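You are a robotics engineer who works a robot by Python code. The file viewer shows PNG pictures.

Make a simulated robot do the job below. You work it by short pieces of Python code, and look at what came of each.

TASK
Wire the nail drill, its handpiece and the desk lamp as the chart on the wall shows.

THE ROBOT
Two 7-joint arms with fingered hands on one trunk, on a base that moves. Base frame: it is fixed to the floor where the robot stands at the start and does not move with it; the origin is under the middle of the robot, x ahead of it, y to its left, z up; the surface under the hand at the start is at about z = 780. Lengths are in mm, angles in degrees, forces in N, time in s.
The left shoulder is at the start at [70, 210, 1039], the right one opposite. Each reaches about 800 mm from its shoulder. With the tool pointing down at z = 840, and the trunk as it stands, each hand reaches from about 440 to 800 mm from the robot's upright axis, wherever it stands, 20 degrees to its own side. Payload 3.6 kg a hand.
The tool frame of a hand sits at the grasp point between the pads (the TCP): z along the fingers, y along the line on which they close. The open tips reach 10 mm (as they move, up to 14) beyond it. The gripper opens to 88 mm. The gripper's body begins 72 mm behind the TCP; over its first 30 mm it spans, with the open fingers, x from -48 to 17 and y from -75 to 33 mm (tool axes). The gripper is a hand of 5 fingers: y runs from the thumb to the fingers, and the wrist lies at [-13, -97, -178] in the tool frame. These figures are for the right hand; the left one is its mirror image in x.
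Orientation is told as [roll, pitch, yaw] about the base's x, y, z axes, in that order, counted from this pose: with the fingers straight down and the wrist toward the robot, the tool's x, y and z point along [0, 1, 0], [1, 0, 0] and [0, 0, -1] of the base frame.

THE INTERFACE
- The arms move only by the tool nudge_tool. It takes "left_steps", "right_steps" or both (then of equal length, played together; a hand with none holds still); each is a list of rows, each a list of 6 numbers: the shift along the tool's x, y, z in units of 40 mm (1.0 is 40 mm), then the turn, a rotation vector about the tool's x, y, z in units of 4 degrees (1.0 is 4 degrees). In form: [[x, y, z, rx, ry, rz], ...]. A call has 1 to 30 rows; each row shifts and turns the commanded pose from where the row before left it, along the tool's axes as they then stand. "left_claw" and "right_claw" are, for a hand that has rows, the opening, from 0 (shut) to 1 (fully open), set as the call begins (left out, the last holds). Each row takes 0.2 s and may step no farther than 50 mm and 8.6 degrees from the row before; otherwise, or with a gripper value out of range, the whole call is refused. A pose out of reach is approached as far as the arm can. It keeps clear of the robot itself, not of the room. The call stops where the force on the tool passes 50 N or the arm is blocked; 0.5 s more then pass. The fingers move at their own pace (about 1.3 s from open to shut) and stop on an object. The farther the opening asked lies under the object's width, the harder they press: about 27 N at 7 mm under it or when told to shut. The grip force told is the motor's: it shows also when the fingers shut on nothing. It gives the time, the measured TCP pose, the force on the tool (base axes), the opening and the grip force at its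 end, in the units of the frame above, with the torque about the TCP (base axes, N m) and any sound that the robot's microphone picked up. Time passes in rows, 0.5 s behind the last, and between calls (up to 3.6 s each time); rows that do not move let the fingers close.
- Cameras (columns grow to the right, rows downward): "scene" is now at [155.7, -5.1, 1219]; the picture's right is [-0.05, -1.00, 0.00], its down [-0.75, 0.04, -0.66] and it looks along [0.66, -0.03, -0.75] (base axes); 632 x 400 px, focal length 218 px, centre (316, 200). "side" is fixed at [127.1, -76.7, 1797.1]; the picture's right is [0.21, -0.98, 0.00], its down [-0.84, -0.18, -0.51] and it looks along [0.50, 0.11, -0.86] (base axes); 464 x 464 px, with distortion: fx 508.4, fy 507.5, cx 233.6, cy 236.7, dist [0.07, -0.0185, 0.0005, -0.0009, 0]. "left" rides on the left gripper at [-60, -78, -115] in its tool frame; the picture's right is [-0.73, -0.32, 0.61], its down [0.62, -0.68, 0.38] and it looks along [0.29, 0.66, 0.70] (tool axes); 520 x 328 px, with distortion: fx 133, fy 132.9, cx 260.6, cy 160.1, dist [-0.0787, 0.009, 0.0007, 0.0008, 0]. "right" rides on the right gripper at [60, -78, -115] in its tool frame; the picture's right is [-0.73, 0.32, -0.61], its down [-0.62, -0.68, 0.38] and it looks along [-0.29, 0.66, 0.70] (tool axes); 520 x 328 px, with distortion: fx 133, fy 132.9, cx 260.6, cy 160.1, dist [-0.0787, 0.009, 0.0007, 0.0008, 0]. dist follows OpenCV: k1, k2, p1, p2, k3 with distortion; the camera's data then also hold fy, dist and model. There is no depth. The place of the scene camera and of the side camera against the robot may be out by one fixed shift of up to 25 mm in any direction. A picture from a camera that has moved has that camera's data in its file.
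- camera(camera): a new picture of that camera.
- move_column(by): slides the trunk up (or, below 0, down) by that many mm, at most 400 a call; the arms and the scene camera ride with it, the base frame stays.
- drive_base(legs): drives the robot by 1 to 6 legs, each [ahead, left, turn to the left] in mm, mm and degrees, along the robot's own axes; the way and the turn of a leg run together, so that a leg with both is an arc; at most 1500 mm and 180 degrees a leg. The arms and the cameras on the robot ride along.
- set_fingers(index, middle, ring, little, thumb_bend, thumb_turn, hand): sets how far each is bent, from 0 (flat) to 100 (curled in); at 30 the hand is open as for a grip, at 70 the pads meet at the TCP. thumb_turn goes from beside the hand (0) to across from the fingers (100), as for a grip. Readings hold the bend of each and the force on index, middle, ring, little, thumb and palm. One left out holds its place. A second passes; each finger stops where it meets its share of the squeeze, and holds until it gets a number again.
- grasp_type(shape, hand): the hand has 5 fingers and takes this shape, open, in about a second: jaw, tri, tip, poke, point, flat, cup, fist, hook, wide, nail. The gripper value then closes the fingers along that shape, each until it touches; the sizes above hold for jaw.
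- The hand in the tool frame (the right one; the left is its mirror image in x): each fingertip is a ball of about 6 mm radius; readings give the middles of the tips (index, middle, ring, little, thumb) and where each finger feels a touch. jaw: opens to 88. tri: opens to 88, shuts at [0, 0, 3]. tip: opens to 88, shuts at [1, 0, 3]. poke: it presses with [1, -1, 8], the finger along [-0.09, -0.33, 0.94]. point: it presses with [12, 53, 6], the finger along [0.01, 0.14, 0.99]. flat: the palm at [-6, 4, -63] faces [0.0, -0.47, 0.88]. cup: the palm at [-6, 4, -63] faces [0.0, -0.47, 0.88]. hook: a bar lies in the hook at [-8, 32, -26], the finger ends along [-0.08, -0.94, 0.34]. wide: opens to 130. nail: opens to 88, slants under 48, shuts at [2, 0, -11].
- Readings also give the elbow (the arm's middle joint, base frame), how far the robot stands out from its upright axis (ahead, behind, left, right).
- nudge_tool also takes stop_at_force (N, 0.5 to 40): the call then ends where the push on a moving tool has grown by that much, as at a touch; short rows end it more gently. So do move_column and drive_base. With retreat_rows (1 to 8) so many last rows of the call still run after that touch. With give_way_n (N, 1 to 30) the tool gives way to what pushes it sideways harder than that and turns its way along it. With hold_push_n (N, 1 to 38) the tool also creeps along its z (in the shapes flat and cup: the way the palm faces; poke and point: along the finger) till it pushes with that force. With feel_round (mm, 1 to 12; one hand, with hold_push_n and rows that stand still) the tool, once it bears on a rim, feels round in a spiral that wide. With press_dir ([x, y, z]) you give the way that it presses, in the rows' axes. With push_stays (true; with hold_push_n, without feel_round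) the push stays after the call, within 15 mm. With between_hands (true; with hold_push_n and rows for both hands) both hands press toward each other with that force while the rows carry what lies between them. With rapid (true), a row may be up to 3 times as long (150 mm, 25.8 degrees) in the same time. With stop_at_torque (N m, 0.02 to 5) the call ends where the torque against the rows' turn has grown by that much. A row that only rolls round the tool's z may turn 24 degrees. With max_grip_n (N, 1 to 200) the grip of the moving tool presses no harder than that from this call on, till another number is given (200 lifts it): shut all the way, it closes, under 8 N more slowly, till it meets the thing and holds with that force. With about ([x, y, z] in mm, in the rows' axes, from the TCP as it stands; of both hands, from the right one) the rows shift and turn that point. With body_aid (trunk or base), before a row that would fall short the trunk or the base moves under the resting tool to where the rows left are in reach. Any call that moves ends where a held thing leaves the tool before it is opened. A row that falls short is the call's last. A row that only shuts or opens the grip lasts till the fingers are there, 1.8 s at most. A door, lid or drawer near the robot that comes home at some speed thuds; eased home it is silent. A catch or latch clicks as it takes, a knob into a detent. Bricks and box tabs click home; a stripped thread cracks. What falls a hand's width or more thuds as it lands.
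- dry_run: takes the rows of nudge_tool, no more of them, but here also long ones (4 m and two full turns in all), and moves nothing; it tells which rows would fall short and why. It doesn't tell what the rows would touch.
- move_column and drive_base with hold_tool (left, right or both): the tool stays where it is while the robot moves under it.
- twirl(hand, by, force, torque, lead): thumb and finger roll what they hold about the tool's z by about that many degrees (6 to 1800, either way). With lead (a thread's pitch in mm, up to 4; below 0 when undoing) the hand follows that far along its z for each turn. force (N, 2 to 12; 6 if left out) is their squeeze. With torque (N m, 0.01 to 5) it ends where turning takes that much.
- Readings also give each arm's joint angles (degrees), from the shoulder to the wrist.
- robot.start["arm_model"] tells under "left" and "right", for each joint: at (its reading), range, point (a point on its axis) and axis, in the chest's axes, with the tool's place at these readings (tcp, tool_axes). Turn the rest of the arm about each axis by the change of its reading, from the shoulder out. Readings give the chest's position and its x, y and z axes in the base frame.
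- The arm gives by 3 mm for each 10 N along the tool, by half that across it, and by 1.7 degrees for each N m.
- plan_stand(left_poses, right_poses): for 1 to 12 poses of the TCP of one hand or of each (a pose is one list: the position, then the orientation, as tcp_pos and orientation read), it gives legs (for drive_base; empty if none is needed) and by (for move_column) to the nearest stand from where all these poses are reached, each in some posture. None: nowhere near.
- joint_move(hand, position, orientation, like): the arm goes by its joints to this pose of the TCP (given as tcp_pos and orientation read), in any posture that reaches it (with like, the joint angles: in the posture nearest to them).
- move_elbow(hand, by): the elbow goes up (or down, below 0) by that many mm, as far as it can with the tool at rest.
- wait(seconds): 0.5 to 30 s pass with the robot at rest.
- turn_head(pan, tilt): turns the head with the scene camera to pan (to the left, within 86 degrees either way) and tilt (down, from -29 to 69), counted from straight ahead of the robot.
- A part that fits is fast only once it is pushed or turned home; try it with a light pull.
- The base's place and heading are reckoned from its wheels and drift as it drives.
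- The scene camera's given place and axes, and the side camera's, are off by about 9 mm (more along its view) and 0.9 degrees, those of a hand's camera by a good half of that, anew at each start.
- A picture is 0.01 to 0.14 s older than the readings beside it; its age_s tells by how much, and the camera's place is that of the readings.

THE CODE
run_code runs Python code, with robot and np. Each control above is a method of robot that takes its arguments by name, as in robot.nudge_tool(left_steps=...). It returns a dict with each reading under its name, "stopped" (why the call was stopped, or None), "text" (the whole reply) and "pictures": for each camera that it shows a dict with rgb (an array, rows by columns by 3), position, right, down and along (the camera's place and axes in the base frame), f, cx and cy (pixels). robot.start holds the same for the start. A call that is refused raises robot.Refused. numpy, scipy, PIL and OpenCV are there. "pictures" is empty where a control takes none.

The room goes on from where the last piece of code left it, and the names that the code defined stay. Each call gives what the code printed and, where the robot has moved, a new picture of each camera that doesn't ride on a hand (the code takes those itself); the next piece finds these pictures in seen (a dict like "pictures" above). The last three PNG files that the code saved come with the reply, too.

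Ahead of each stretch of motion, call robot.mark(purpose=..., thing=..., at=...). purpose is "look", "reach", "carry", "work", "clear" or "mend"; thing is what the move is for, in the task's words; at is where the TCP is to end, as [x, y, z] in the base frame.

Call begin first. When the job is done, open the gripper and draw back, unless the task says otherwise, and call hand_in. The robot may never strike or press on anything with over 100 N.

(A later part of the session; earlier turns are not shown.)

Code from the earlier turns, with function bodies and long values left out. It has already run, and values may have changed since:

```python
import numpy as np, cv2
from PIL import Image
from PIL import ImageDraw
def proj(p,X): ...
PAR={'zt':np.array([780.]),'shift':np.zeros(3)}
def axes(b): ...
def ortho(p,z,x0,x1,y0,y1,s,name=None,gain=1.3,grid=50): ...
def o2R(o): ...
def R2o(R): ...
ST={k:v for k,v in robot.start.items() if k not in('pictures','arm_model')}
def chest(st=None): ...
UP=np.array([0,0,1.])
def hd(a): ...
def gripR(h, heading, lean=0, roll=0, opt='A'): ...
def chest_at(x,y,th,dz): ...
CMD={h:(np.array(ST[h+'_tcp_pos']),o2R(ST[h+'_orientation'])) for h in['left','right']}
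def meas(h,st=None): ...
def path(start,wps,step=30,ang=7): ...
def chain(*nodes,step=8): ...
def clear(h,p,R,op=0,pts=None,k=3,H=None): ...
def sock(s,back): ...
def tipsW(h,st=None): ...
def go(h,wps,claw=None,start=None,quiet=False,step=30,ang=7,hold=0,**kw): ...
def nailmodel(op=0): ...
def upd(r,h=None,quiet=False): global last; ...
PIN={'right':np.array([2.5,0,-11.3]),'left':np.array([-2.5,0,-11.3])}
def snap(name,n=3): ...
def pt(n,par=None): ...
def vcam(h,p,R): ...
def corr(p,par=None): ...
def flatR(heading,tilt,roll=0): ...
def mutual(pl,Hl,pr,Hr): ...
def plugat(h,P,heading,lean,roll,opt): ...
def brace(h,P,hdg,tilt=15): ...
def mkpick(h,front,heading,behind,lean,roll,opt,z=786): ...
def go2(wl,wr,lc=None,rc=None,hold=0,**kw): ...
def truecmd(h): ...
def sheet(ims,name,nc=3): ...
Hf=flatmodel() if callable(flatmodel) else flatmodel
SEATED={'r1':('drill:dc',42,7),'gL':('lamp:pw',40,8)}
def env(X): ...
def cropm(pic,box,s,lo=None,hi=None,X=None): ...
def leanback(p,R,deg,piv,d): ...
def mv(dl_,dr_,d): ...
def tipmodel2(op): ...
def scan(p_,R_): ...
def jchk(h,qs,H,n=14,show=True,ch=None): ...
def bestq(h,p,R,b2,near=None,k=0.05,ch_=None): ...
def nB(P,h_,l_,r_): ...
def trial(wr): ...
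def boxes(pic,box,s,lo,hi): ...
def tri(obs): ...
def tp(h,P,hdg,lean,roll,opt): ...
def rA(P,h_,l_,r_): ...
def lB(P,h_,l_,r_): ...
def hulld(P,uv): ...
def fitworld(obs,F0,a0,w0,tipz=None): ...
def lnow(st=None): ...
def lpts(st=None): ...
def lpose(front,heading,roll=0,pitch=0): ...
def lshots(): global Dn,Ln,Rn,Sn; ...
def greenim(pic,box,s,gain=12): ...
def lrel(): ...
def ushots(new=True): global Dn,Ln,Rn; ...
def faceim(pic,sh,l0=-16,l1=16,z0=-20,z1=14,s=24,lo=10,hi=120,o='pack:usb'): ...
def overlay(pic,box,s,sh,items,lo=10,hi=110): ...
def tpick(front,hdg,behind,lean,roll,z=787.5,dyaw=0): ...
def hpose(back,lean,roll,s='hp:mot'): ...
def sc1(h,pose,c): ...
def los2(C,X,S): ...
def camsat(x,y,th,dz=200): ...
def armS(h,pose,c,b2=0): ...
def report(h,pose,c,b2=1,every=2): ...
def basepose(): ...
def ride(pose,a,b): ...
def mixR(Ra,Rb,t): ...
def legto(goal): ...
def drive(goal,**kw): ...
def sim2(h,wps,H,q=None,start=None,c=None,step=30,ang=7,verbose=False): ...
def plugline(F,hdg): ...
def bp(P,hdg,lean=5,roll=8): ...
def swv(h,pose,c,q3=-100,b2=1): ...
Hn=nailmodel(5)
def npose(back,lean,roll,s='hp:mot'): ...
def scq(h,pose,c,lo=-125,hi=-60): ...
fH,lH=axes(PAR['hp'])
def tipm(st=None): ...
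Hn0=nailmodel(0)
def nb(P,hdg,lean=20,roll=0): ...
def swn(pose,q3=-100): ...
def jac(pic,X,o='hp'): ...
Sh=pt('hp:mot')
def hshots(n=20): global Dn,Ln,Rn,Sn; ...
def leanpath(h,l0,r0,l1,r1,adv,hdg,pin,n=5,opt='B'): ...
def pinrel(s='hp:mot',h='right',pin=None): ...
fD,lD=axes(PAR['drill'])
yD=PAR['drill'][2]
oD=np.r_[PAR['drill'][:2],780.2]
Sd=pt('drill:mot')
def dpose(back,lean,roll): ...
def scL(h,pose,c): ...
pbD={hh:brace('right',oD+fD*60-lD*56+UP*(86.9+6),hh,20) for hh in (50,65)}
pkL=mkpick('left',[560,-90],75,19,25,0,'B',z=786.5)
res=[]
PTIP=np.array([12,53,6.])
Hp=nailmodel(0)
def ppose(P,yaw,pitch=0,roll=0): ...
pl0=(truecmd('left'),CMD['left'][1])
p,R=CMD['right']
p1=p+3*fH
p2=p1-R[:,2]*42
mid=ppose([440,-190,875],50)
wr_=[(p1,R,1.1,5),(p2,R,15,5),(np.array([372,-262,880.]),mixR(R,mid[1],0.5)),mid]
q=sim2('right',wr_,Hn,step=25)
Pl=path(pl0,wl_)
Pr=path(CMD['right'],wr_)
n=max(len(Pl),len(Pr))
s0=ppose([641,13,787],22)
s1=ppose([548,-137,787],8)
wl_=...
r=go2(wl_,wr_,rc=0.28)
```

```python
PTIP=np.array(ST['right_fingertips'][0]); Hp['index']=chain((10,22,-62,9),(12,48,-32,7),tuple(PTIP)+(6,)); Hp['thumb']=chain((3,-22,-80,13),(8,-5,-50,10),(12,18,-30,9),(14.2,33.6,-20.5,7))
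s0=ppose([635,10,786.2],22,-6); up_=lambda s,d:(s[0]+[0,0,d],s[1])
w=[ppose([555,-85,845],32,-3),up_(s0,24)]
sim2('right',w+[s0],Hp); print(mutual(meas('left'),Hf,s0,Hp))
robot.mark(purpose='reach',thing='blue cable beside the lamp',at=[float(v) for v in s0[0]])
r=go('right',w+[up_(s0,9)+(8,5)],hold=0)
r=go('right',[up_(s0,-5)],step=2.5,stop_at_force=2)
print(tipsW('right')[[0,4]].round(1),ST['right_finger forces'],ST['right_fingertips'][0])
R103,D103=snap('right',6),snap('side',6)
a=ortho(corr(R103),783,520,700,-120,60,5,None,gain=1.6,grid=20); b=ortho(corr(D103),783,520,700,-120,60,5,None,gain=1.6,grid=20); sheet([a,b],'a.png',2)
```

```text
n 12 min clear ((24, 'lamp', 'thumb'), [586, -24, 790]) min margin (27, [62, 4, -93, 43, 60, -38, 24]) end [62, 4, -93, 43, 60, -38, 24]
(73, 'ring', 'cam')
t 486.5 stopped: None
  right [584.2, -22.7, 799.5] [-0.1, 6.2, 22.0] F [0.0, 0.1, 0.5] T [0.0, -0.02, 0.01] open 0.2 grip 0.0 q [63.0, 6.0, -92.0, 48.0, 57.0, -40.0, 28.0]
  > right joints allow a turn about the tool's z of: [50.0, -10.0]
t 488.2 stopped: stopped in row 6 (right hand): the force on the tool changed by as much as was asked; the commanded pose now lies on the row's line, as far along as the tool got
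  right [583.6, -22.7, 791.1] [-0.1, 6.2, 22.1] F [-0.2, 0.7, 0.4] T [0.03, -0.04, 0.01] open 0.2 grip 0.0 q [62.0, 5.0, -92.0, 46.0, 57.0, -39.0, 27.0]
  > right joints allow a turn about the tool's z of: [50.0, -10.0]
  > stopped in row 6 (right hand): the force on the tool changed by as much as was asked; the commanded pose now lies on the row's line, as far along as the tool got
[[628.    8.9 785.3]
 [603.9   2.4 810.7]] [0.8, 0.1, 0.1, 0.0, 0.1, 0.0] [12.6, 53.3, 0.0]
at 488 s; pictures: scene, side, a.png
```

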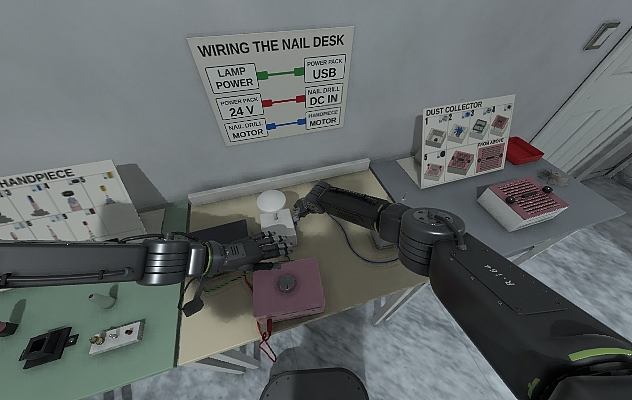

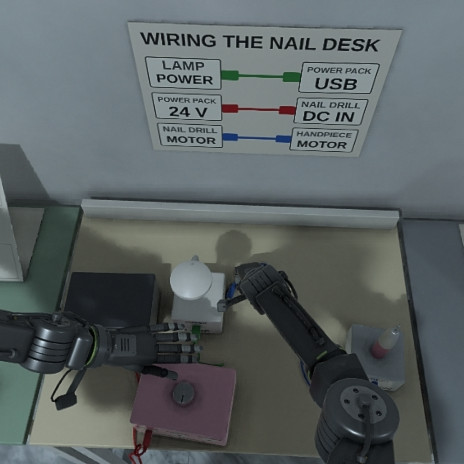

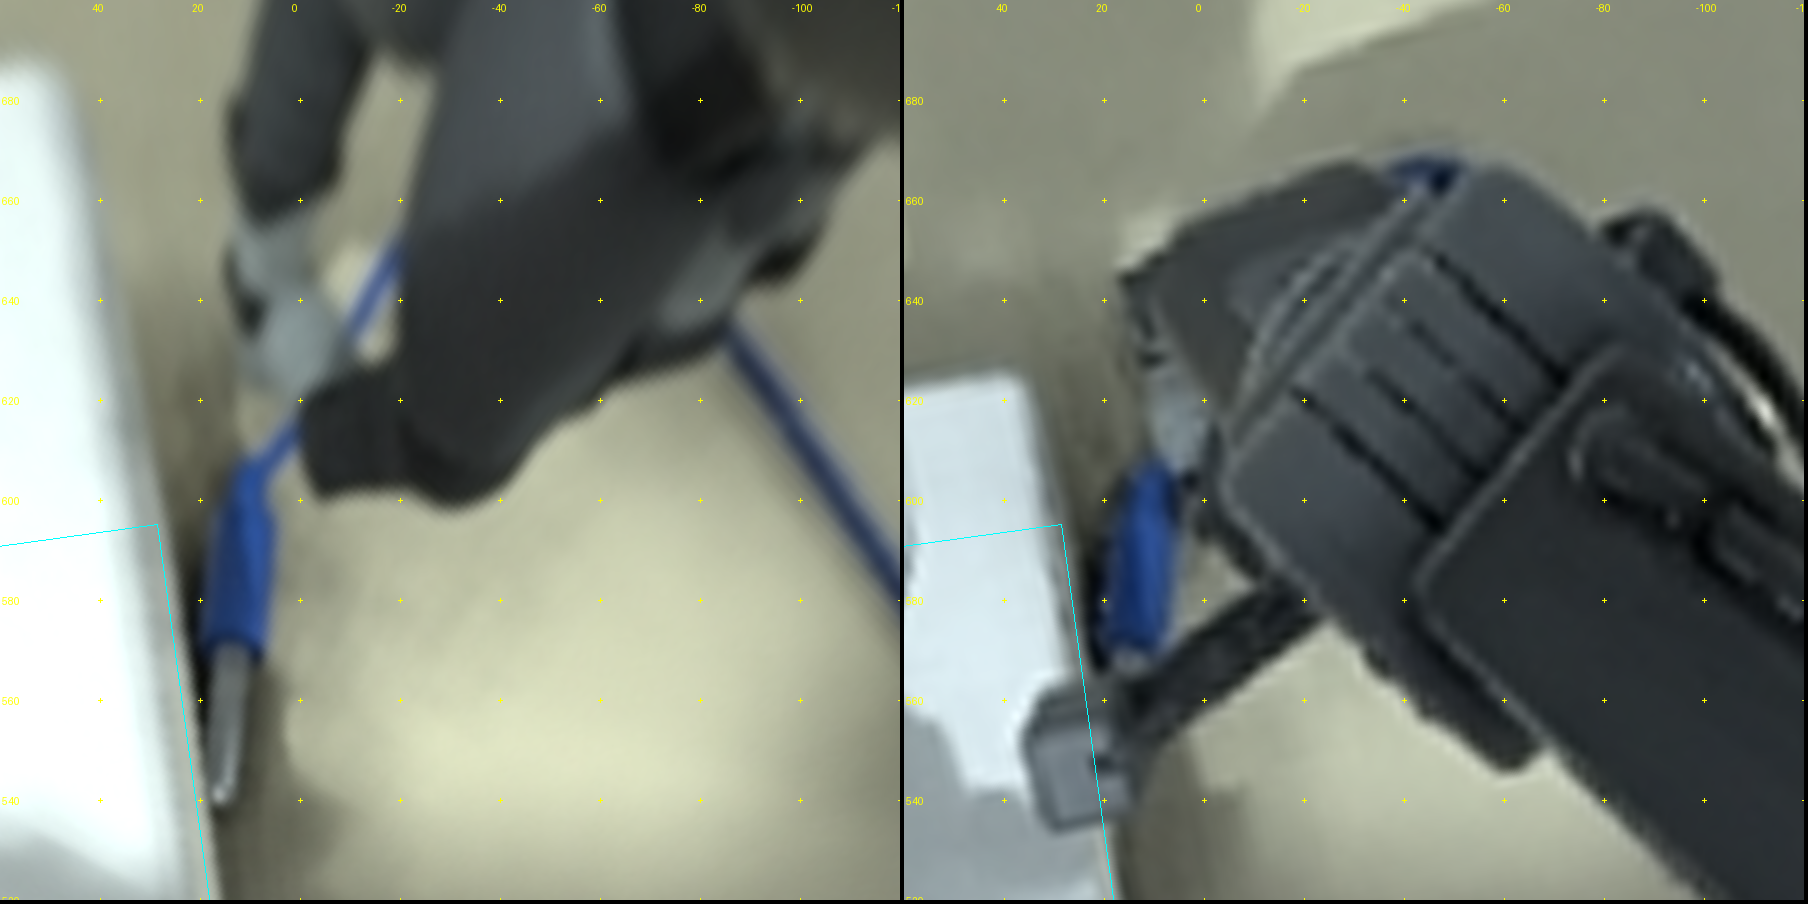

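```python
p,R=CMD['right']; t1=p+hd(-108)*50; t2=t1+hd(-116)*40
robot.mark(purpose='work',thing='sweep the blue cable plug clear of the lamp',at=[float(v) for v in t2])
r=go('right',[(t1,R),(t2,R)],step=9,hold_push_n=1.5,press_dir=[float(v) for v in R.T@-UP])
print(tipsW('right')[[0,4]].round(1),ST['right_finger forces'])
R104,D104,S104=snap('right',6),snap('side',6),snap('scene',6)
a=ortho(corr(R104),783,480,700,-180,50,4,None,gain=1.6,grid=20); b=ortho(corr(D104),783,480,700,-180,50,4,None,gain=1.6,grid=20); sheet([a,b],'a.png',2)
```

```text
t 491.0 stopped: None
  right [549.4, -107.9, 789.1] [-0.2, 5.9, 22.2] F [0.0, 0.9, 1.8] T [0.07, -0.06, 0.03] open 0.2 grip 0.0 q [60.0, 23.0, -91.0, 66.0, 52.0, -40.0, 31.0]
  > right joints allow a turn about the tool's z of: [90.0, -10.0]
[[595.  -76.2 784.5]
 [569.6 -82.7 808.9]] [2.1, 0.0, 0.0, 0.0, 0.0, 0.0]
at 491 s; pictures: scene, side, a.png
```

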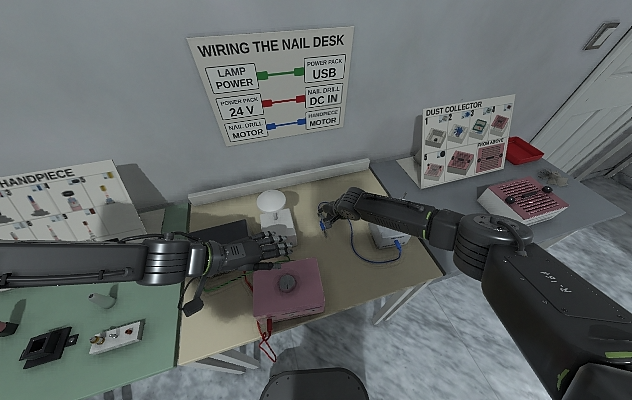

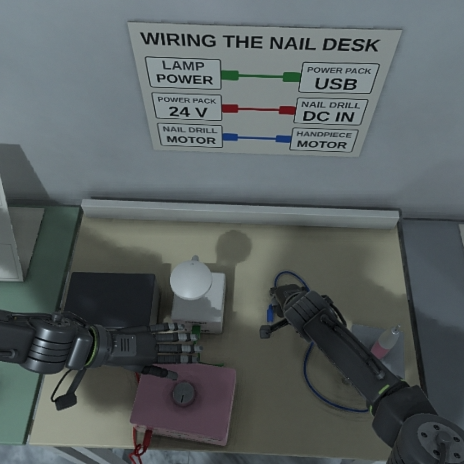

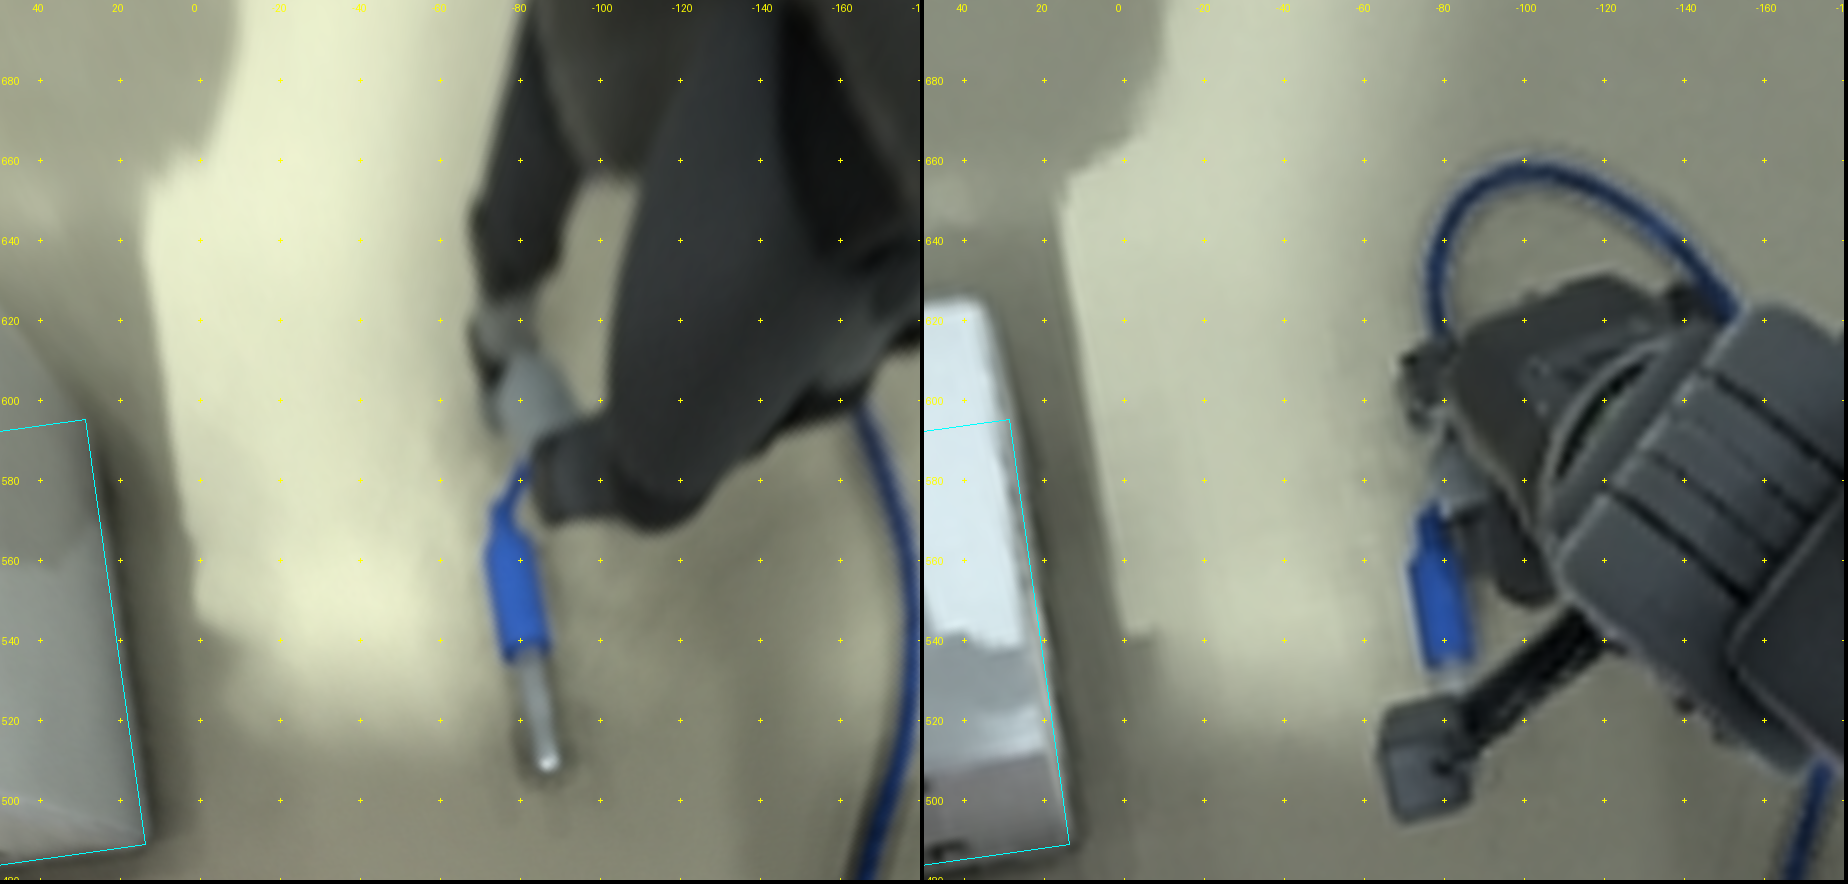

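```python
import inspect
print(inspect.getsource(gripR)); print(PIN); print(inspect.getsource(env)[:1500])
pS=snap('side'); pC=snap('scene'); pL=snap('left'); pR=snap('right')
a=ortho(corr(pS),786,250,720,-330,120,2,None,1.3,50); b=ortho(corr(pC),786,250,720,-330,120,2,None,1.3,50)
sheet([a,b],'o.png',2)
im=Image.fromarray(pS['rgb']).resize((928,928),Image.BICUBIC); im.save('side.png')
sheet([Image.fromarray(pL['rgb']).resize((1040,656),Image.BICUBIC),Image.fromarray(pR['rgb']).resize((1040,656),Image.BICUBIC)],'h.png',1)
```

```text
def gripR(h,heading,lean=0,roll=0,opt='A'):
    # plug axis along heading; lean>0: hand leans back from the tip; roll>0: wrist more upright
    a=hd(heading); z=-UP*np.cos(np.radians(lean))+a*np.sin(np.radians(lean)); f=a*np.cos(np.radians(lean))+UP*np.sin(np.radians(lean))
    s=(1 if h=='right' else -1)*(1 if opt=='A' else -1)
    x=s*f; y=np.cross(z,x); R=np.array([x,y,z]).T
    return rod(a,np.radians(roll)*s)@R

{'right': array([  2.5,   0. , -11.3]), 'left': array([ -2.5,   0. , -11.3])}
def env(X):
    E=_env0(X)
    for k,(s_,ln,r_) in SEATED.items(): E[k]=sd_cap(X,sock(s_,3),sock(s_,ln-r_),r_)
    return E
at 491 s; pictures: o.png, side.png, h.png
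```

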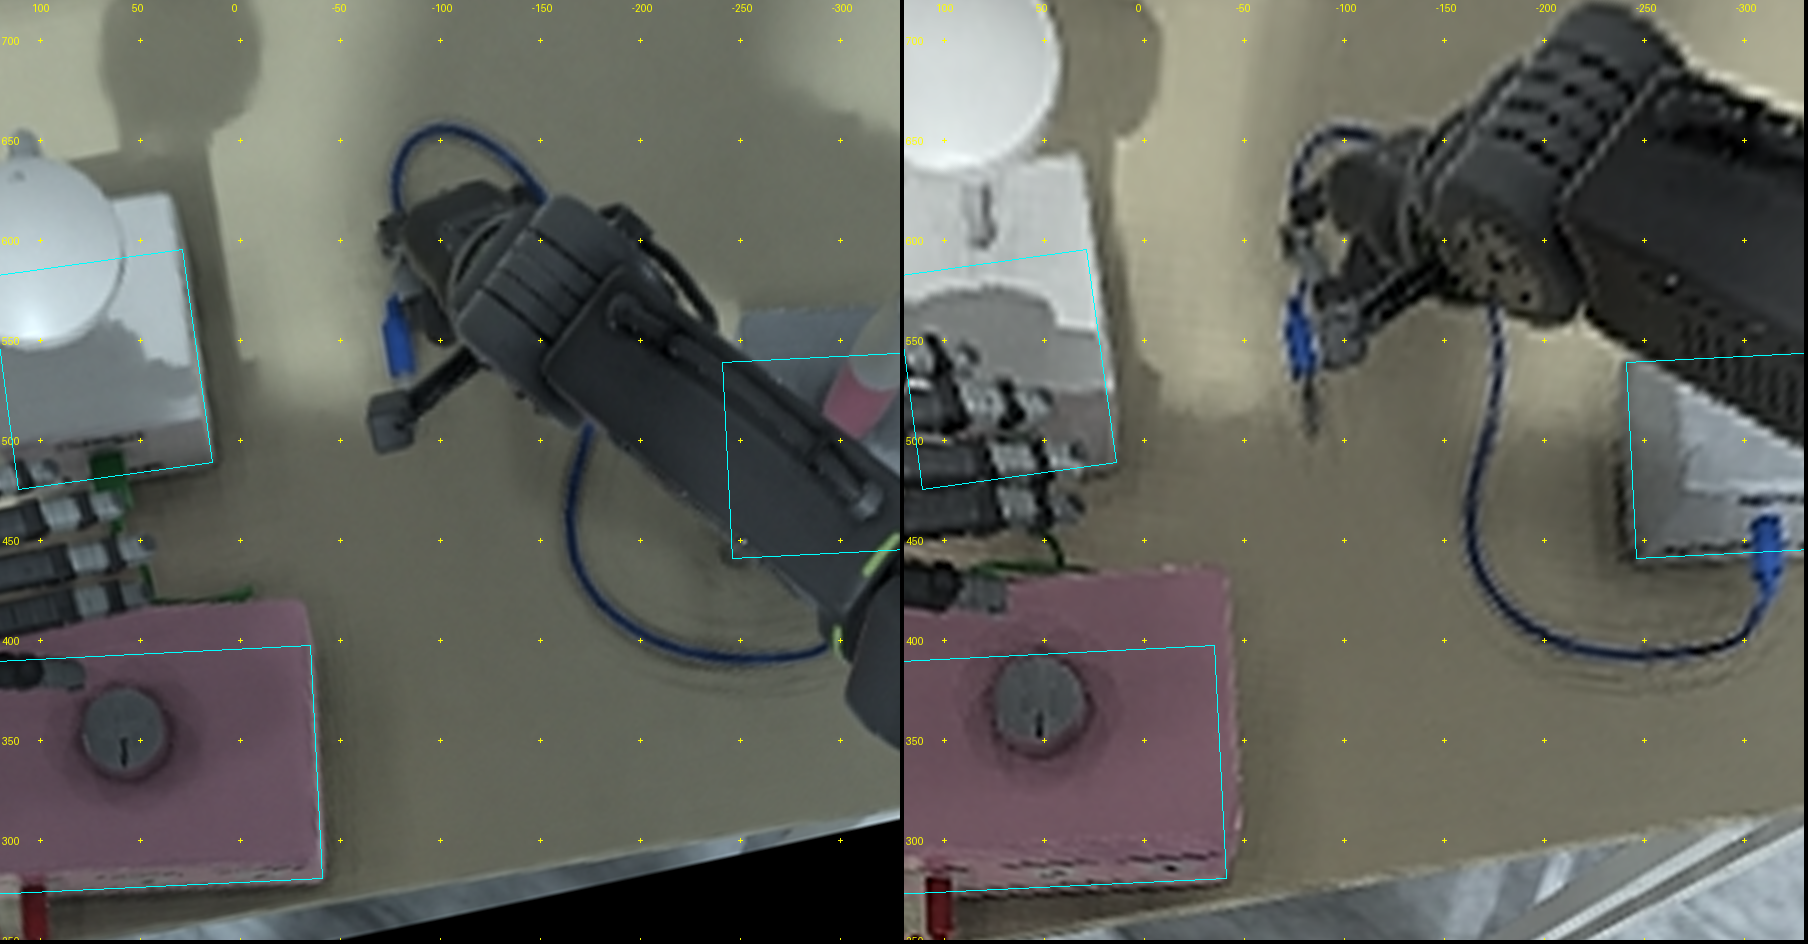

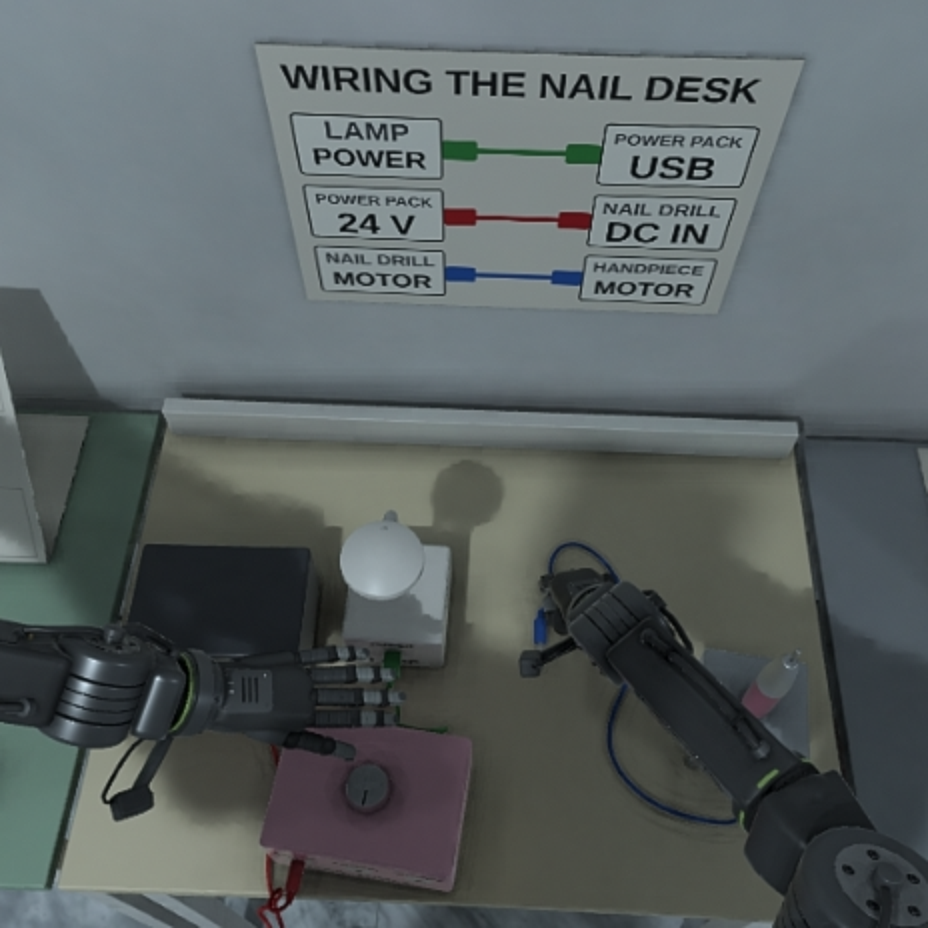

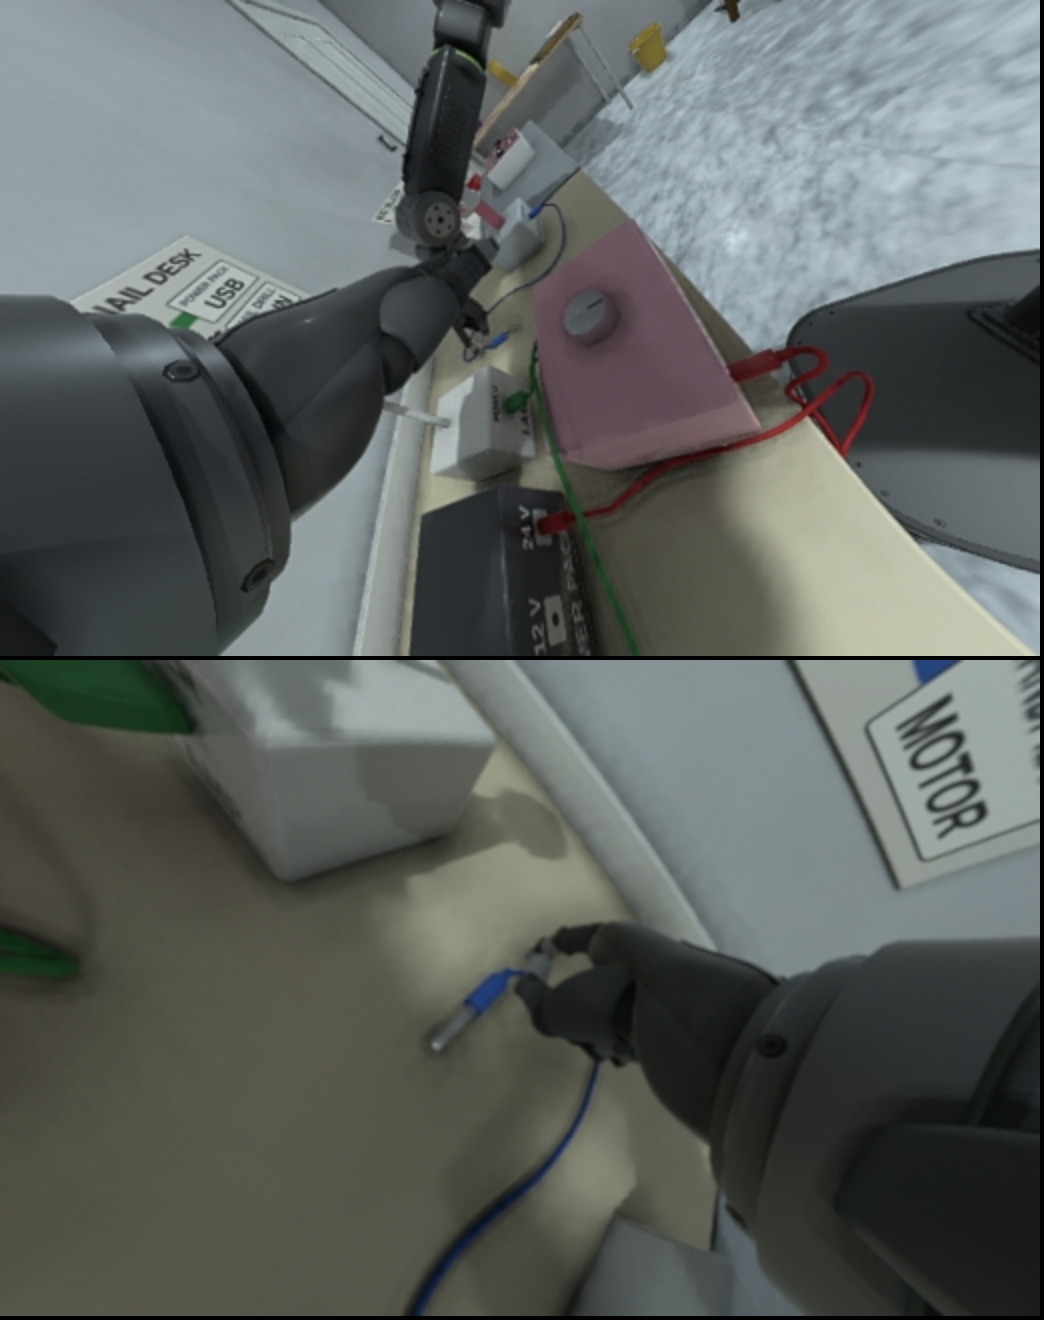

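```python
CMD['right']=(truecmd('right'),CMD['right'][1])
c=chest(); print(c[0].round(), CMD['right'][0].round(1))
Pb=np.array([551,-79,786.])
for hdg in (10,0,-10):
  for lean in (15,25,35):
    print(hdg,lean,[(roll,scq('right',nb(Pb,hdg,lean,roll),c),sc1('right',nb(Pb,hdg,lean,roll),c).round(),clear('right',*nb(Pb,hdg,lean,roll),0,None,2,Hn)[0][0]) for roll in(-10,0,10,20)])
for P in ([430,-110,786],[470,-100,786],[400,-130,786],[520,-90,786]):
    print(P,[(hdg,scq('right',nb(P,hdg,20,0),c),sc1('right',nb(P,hdg,20,0),c).round(),clear('right',*nb(P,hdg,20,0),0,None,2,Hn)[1]) for hdg in(-90,-110,-125)])
```

```text
[ -28.   22. 1242.] [ 551.1 -106.9  789.6]
10 15 [(-10, -99, np.float64(-99.0), 34), (0, 27, np.float64(27.0), 51), (10, 33, np.float64(33.0), 48), (20, 32, np.float64(32.0), 47)]
10 25 [(-10, 14, np.float64(17.0), 25), (0, 31, np.float64(31.0), 47), (10, 41, np.float64(41.0), 49), (20, 39, np.float64(39.0), 47)]
10 35 [(-10, 15, np.float64(20.0), 19), (0, 29, np.float64(31.0), 42), (10, 44, np.float64(44.0), 49), (20, 44, np.float64(44.0), 48)]
0 15 [(-10, 19, np.float64(20.0), 33), (0, 33, np.float64(33.0), 51), (10, 36, np.float64(36.0), 48), (20, 33, np.float64(33.0), 46)]
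0 25 [(-10, 20, np.float64(24.0), 29), (0, 36, np.float64(36.0), 50), (10, 42, np.float64(42.0), 48), (20, 39, np.float64(39.0), 46)]
0 35 [(-10, 27, np.float64(30.0), 33), (0, 40, np.float64(41.0), 50), (10, 46, np.float64(46.0), 47), (20, 43, np.float64(43.0), 46)]
-10 15 [(-10, 23, np.float64(25.0), 35), (0, 38, np.float64(38.0), 51), (10, 38, np.float64(38.0), 49), (20, 34, np.float64(34.0), 47)]
-10 25 [(-10, 30, np.float64(34.0), 42), (0, 44, np.float64(44.0), 50), (10, 43, np.float64(43.0), 48), (20, 39, np.float64(39.0), 47)]
-10 35 [(-10, 37, np.float64(38.0), 44), (0, 48, np.float64(48.0), 49), (10, 46, np.float64(46.0), 47), (20, 42, np.float64(42.0), 46)]
[430, -110, 786] [(-90, 5, np.float64(10.0), (21, 'knob', 'cam')), (-110, -3, np.float64(6.0), (21, 'knob', 'cam')), (-125, -5, np.float64(6.0), (39, 'knob', 'wrist'))]
[470, -100, 786] [(-90, 11, np.float64(14.0), (31, 'knob', 'cam')), (-110, 3, np.float64(10.0), (42, 'gL', 'cam')), (-125, -2, np.float64(8.0), (22, 'lamp', 'cam'))]
[400, -130, 786] [(-90, 2, np.float64(9.0), (42, 'knob', 'cam')), (-110, -6, np.float64(4.0), (19, 'knob', 'cam')), (-125, -9, np.float64(4.0), (31, 'knob', 'cam'))]
[520, -90, 786] [(-90, 19, np.float64(19.0), (43, 'lamp', 'cam')), (-110, 10, np.float64(13.0), (24, 'head', 'wrist')), (-125, 5, np.float64(10.0), (8, 'lamp', 'cam'))]
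at 491 s; pictures: scene, side
```

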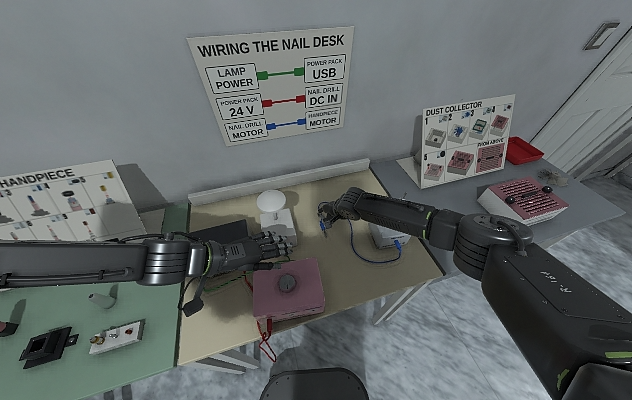

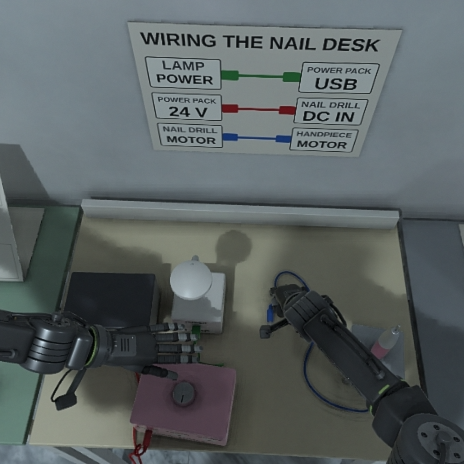

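```python
dz=198; c2=chest_at(-140,-250,-2,dz+4)
for P in ([520,-100,786],[480,-120,786],[520,-130,786],[560,-110,786],[440,-130,786]):
    print(P)
    for ph in (90,75,60):
        R_=[(lean,roll,scq('right',nb(P,ph-180,lean,roll),c),clear('right',*nb(P,ph-180,lean,roll),0,None,2,Hn)[1][0]) for lean,roll in((15,0),(15,-8),(5,0),(0,-5))]
        L_=[(scL('left',plugat('left',P,ph,20,roll,'B'),c2),clear('left',*plugat('left',P,ph,20,roll,'B'),0,None,2,Hn)[1][0]) for roll in(0,10)]
        print('  ',ph,R_,'| L',L_)
```

```text
[520, -100, 786]
   90 [(15, 0, 23, 51), (15, -8, 19, 56), (5, 0, 30, 66), (0, -5, 33, 77)] | L [(34, 78), (26, 70)]
   75 [(15, 0, 16, 45), (15, -8, 10, 28), (5, 0, 23, 47), (0, -5, 23, 53)] | L [(41, 66), (35, 87)]
   60 [(15, 0, 10, 26), (15, -8, 4, 30), (5, 0, 16, 49), (0, -5, 15, 35)] | L [(43, 87), (39, 87)]
[480, -120, 786]
   90 [(15, 0, 18, 58), (15, -8, 14, 51), (5, 0, 26, 74), (0, -5, 29, 75)] | L [(27, 71), (28, 77)]
   75 [(15, 0, 10, 62), (15, -8, 5, 53), (5, 0, 18, 72), (0, -5, 18, 69)] | L [(34, 73), (33, 82)]
   60 [(15, 0, 4, 35), (15, -8, -1, 36), (5, 0, 10, 55), (0, -5, 9, 65)] | L [(43, 82), (40, 78)]
[520, -130, 786]
   90 [(15, 0, 24, 66), (15, -8, 21, 70), (5, 0, 32, 68), (0, -5, 35, 63)] | L [(31, 53), (13, 43)]
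   75 [(15, 0, 17, 46), (15, -8, 12, 37), (5, 0, 24, 60), (0, -5, 25, 62)] | L [(37, 82), (30, 74)]
   60 [(15, 0, 10, 51), (15, -8, 6, 30), (5, 0, 17, 58), (0, -5, 17, 48)] | L [(42, 70), (35, 96)]
[560, -110, 786]
   90 [(15, 0, 29, 60), (15, -8, 26, 46), (5, 0, 35, 63), (0, -5, 39, 63)] | L [(-99, 53), (-99, 52)]
   75 [(15, 0, 22, 46), (15, -8, 18, 43), (5, 0, 28, 72), (0, -5, 29, 63)] | L [(-99, 84), (-99, 76)]
   60 [(15, 0, 15, 27), (15, -8, 12, 30), (5, 0, 21, 49), (0, -5, 22, 55)] | L [(21, 80), (-99, 94)]
[440, -130, 786]
   90 [(15, 0, 13, 50), (15, -8, 10, 48), (5, 0, 23, 69), (0, -5, 25, 67)] | L [(21, 76), (23, 78)]
   75 [(15, 0, 6, 43), (15, -8, -1, 34), (5, 0, 13, 56), (0, -5, 14, 58)] | L [(28, 76), (29, 76)]
   60 [(15, 0, 0, 55), (15, -8, -7, 43), (5, 0, 6, 60), (0, -5, 4, 54)] | L [(38, 75), (36, 70)]
at 491 s; pictures: none, as the robot has not moved
```

```python
from scipy.optimize import minimize
from scipy.interpolate import splprep, splev
cp=np.array([(415,-308),(400,-298),(392,-270),(393,-235),(402,-203),(425,-175),(460,-163),(500,-170),(540,-178),(580,-172),(615,-155),(645,-130),(657,-103),(645,-83),(620,-78),(595,-78),(573,-75)],float)
tck,u=splprep(cp.T,s=30); D_=np.array(splev(np.linspace(0,1,600),tck)).T; s_=np.r_[0,np.cumsum(np.linalg.norm(np.diff(D_,axis=0),axis=1))]
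NS=44; Lc=s_[-1]; dl=Lc/NS; X0=np.c_[[np.interp(np.linspace(0,Lc,NS+1),s_,D_[:,k]) for k in(0,1)]].T
th0=np.unwrap(np.arctan2(*np.diff(X0,axis=0).T[::-1])); print(Lc,np.degrees(th0[[0,-1]]))
def cpos(th): return np.vstack([X0[0],X0[0]+np.cumsum(dl*np.c_[np.cos(th),np.sin(th)],0)])
def cstep(th,end,hdg,EI=35000,mu=0.7):
    Xp=cpos(th); wt=np.ones(NS+1)*mu*dl; wt[:5]*=0.2
    def f(t):
        X=cpos(t); d=np.diff(np.r_[th0[0],t,hdg]); E=EI/dl/2*(d**2).sum(); g=EI/dl*(d[:-1]-d[1:])
        dx=X-Xp; n=np.sqrt((dx**2).sum(1)+0.02); E+=(wt*n).sum(); G=wt[:,None]*dx/n[:,None]
        e=X[-1]-end; E+=25*(e@e); G[-1]+=50*e
        S=np.cumsum(G[:0:-1],0)[::-1]; g=g+dl*(-np.sin(t)*S[:,0]+np.cos(t)*S[:,1]); return E,g
    return minimize(f,th,jac=True,method='L-BFGS-B',options=dict(maxiter=600)).x
def crun(wps,**k):
    th=th0.copy(); a=np.array([551,-79,190.]); off=th0[-1]-np.radians(190); off=2*np.pi*round(off/2/np.pi)
    for b in wps:
        b=np.array(b,float); n=int(max(np.linalg.norm(b[:2]-a[:2])/5,abs(b[2]-a[2])/5))+1
        for t in np.arange(1,n+1)/n:
            p=a+(b-a)*t; th=cstep(th,p[:2]-22*hd(p[2])[:2],np.radians(p[2])+off,**k)
        a=b
    return cpos(th),np.degrees((np.radians(a[2])+off-th[-1]))/dl,a
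cands=[[(520,-100,75)],[(540,-160,70),(520,-95,80)],[(600,-170,80),(530,-95,85)],[(600,-100,85)],[(640,-100,85)],[(600,-150,70),(600,-90,80)],[(440,-110,75)],[(560,-200,50),(530,-90,75)]]
ims=[]
for w_ in cands:
    X,kap,a=crun(w_); im=Image.new('RGB',(450,470),'white'); d=ImageDraw.Draw(im); T_=lambda p:(100-p[1],750-p[0])
    for o in['lamp','drill','hp']: d.line([T_(pt(o+'.b'+k)) for k in['FL','FR','BR','BL','FL']],fill='gray')
    d.line([T_(p) for p in X0],fill=(200,200,255)); d.line([T_(p) for p in X],fill='blue',width=3); d.line([T_(a[:2]-22*hd(a[2])[:2]),T_(a[:2]+45*hd(a[2])[:2])],fill='red',width=6); d.text((5,5),str(w_)+' R=%.0f'%(57.3/kap),fill='black'); ims.append(im)
sheet(ims,'cab.png',4)
```

```text
514.4722936648551 [148.92566004 167.78172048]
at 491 s; pictures: cab.png
```

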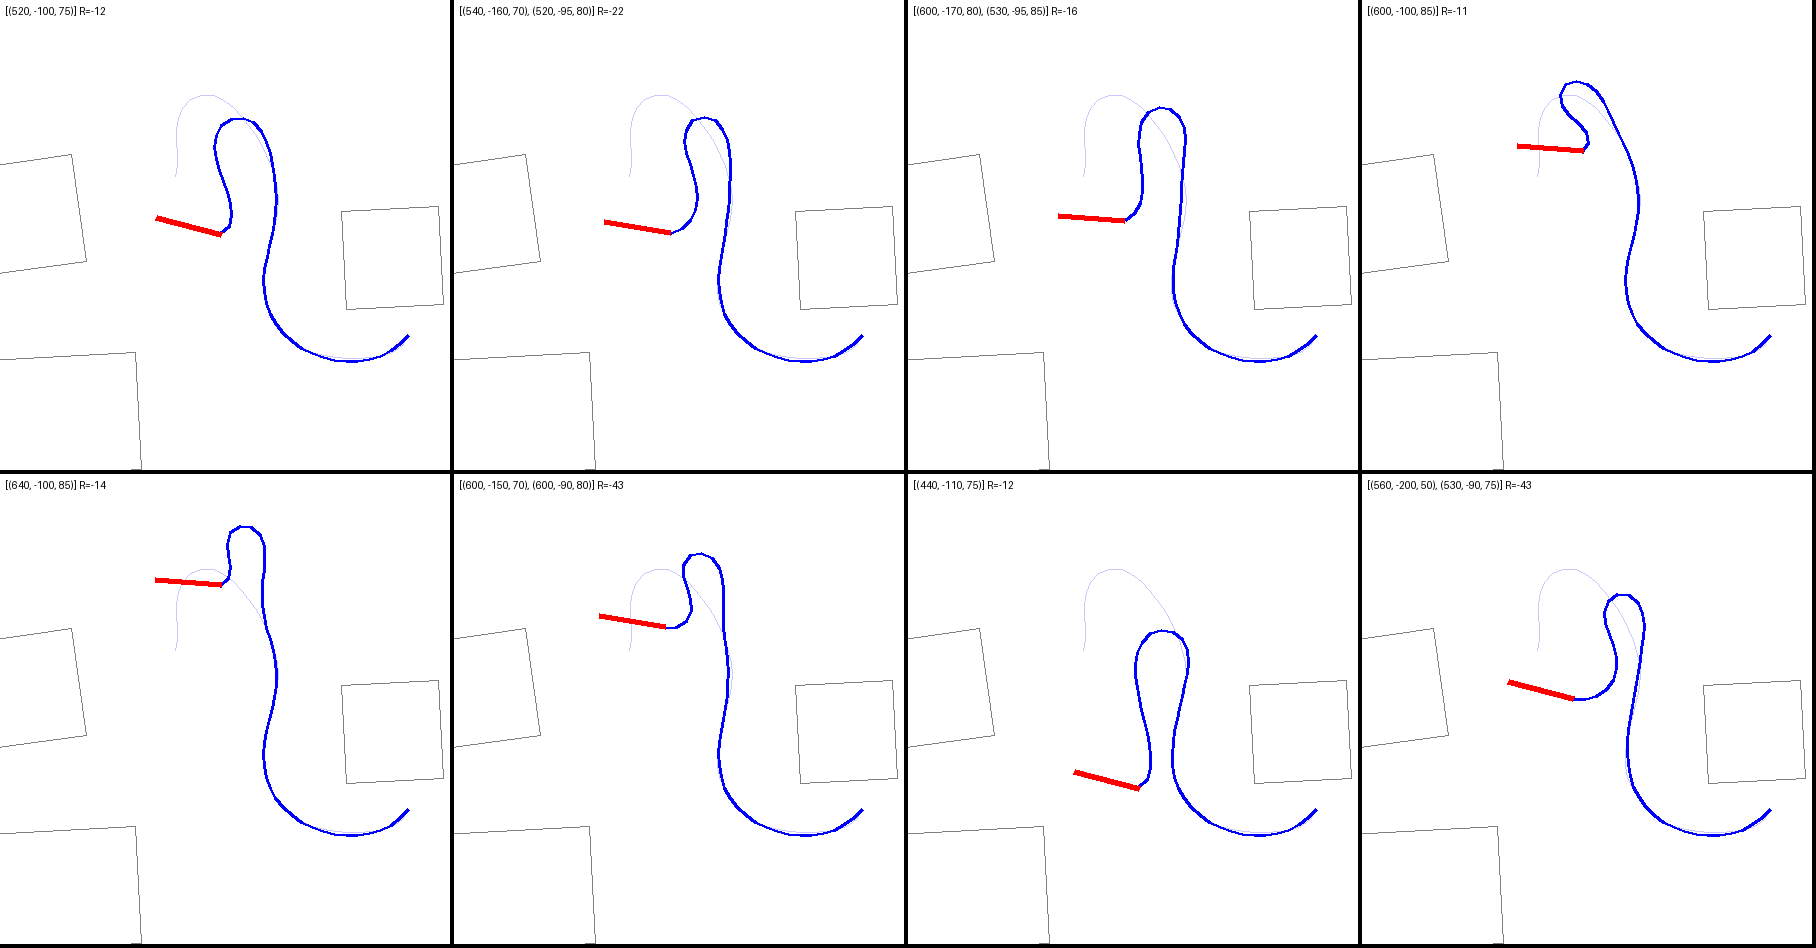

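```python
Fb=np.array([536,-81.5]); hb=190
Pb=np.r_[Fb,786]-hd(hb)*16
pg,Rg=nb(Pb,hb-180,20,5)
p0,R0=CMD['right']
up=(p0+[0,0,45],R0)
print(pg.round(1),R2o(Rg).round(1))
q=sim2('right',[up],Hp)
q=sim2('right',[(pg+[0,0,35],Rg),(pg,Rg)],Hn,q=q,start=up,verbose=True)
wp=[(pg+[0,0,28],Rg),nb([555,-135,815],-50,18,0),nb([552,-175,812],-108,15,0),nb([540,-125,803],-105,15,0),nb([532,-88,790],-100,15,0)]
q=sim2('right',wp,Hn0,q=q,start=(pg,Rg),verbose=True)
```

```text
[558.  -78.5 776.3] [-20.   5. 100.]
n 2 min clear ((73, 'piece', 'forearm'), [551, -107, 812]) min margin (36, [64, 27, -90, 74, 54, -45, 32]) end [64, 27, -90, 74, 54, -45, 32]
((76, 'piece', 'forearm'), [552, -105, 833], 39, [64, 27, -91, 73, 56, -42, 24])
((73, 'piece', 'forearm'), [552, -102, 831], 42, [65, 27, -92, 72, 60, -39, 16])
((70, 'piece', 'forearm'), [553, -100, 829], 44, [65, 26, -93, 71, 64, -37, 6])
((66, 'piece', 'forearm'), [553, -97, 827], 47, [65, 26, -94, 70, 69, -34, -4])
((63, 'piece', 'forearm'), [554, -95, 825], 48, [65, 26, -94, 69, 75, -33, -15])
((60, 'piece', 'forearm'), [555, -93, 823], 48, [65, 25, -94, 67, 81, -33, -28])
((58, 'piece', 'forearm'), [555, -90, 821], 48, [64, 25, -93, 65, 87, -33, -40])
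((55, 'piece', 'forearm'), [556, -88, 819], 46, [64, 24, -91, 63, 92, -35, -52])
((53, 'piece', 'forearm'), [556, -86, 817], 44, [63, 23, -89, 61, 96, -37, -64])
((52, 'piece', 'forearm'), [557, -83, 815], 41, [62, 22, -88, 59, 99, -40, -75])
((51, 'lamp', 'index'), [557, -81, 813], 38, [61, 20, -86, 56, 101, -43, -85])
((49, 'lamp', 'index'), [558, -78, 811], 35, [61, 19, -85, 53, 103, -46, -94])
((49, 'lamp', 'index'), [558, -78, 794], 35, [59, 17, -84, 48, 104, -46, -98])
((49, 'lamp', 'index'), [558, -78, 776], 35, [57, 14, -83, 43, 106, -46, -103])
((51, 'piece', 'forearm'), [558, -78, 804], 35, [60, 18, -84, 51, 104, -46, -96])
((48, 'piece', 'forearm'), [558, -85, 804], 40, [60, 21, -86, 56, 101, -41, -86])
((46, 'piece', 'forearm'), [558, -92, 804], 45, [61, 23, -88, 60, 97, -36, -76])
((47, 'piece', 'forearm'), [558, -99, 805], 48, [62, 25, -91, 63, 92, -31, -63])
((48, 'piece', 'forearm'), [558, -106, 805], 49, [63, 26, -95, 66, 84, -27, -49])
((51, 'piece', 'forearm'), [558, -112, 805], 49, [64, 27, -98, 69, 74, -25, -31])
((54, 'piece', 'forearm'), [559, -119, 805], 50, [64, 28, -97, 71, 61, -25, -14])
((58, 'piece', 'forearm'), [559, -126, 805], 52, [62, 29, -94, 73, 50, -28, -1])
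((62, 'piece', 'forearm'), [559, -133, 805], 49, [59, 30, -91, 74, 42, -32, 9])
((66, 'piece', 'forearm'), [559, -139, 805], 45, [57, 30, -87, 75, 35, -36, 18])
((71, 'drill', 'cam'), [558, -144, 805], 40, [55, 30, -84, 76, 29, -41, 25])
((65, 'drill', 'cam'), [557, -149, 804], 36, [53, 29, -82, 77, 25, -45, 32])
((62, 'drill', 'cam'), [556, -153, 804], 31, [52, 28, -80, 77, 21, -50, 38])
((60, 'hp', 'little'), [555, -158, 804], 27, [51, 27, -79, 76, 19, -54, 43])
((55, 'hp', 'little'), [554, -162, 803], 22, [50, 26, -77, 76, 17, -59, 48])
((50, 'hp', 'little'), [553, -167, 803], 18, [50, 25, -76, 75, 15, -63, 53])
((43, 'hp', 'little'), [552, -171, 802], 14, [49, 23, -75, 73, 14, -67, 57])
((36, 'hp', 'little'), [551, -176, 802], 10, [49, 22, -74, 72, 13, -71, 62])
((30, 'hp', 'little'), [550, -180, 802], 7, [49, 20, -72, 69, 13, -74, 66])
((53, 'hp', 'little'), [544, -155, 797], 6, [48, 18, -73, 70, 12, -75, 66])
((42, 'lamp', 'cam'), [539, -130, 793], 5, [48, 15, -74, 69, 11, -76, 67])
((32, 'lamp', 'cam'), [535, -112, 786], 6, [47, 14, -76, 69, 10, -75, 67])
((28, 'lamp', 'cam'), [531, -93, 780], 7, [47, 12, -77, 68, 9, -74, 67])
at 491 s; pictures: none, as the robot has not moved
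```

```python
pg,Rg=nb(Pb,hb-180,16,5)
for pose in (nb([532,-88,790],-100,12,0),nb([552,-170,812],-100,12,0)):
    print(mutual(CMD['left'],Hf,pose,Hn),scq('right',pose,c),clear('right',*pose,0,None,3,Hn))
robot.mark(purpose='reach',thing='blue plug',at=[float(v) for v in pg])
mid=(p0+[0,3,40],mixR(R0,Rg,0.15))
r=go('right',[mid],quiet=True)
r=upd(robot.grasp_type(shape='nail',hand='right'),'right',True)
r=go('right',[(pg+[0,0,30],Rg)],claw=0.25,ang=7.5,hold=1)
pR=snap('right'); pS=snap('side'); pC=snap('scene')
X=plugline(np.r_[Fb,786],hb)
ims=[]
for p_ in (pR,pC,pS):
    uv=proj(corr(p_),np.array(X)); m=uv.mean(0).astype(int); w=45 if p_ is pR else 22; s=7 if p_ is pR else 14
    ims.append(cropm(p_,(m[0]-w,m[1]-w,m[0]+w,m[1]+w),s,X=np.array(X)))
sheet(ims,'c.png',3); print(tipsW('right')[[0,4]].round(1))
```

```text
(38, 'middle', 'wrist') 21 [(33, 'lamp', 'cam'), (48, 'head', 'wrist'), (52, 'drill', 'cam')]
(116, 'middle', 'cam') 26 [(35, 'hp', 'little'), (84, 'drill', 'cam'), (89, 'lamp', 'cam')]
t 496.2 stopped: None
  right [557.8, -78.3, 805.8] [-16.0, 4.7, 100.0] F [0.5, -0.1, 1.6] T [-0.03, -0.03, -0.01] open 21.8 grip 0.1 q [60.0, 16.0, -81.0, 47.0, 103.0, -52.0, -95.0]
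  > right joints allow a turn about the tool's z of: [30.0, -20.0]
[[549.9 -62.1 813.5]
 [556.6 -95.3 818.7]]
at 496 s; pictures: scene, side, c.png
```

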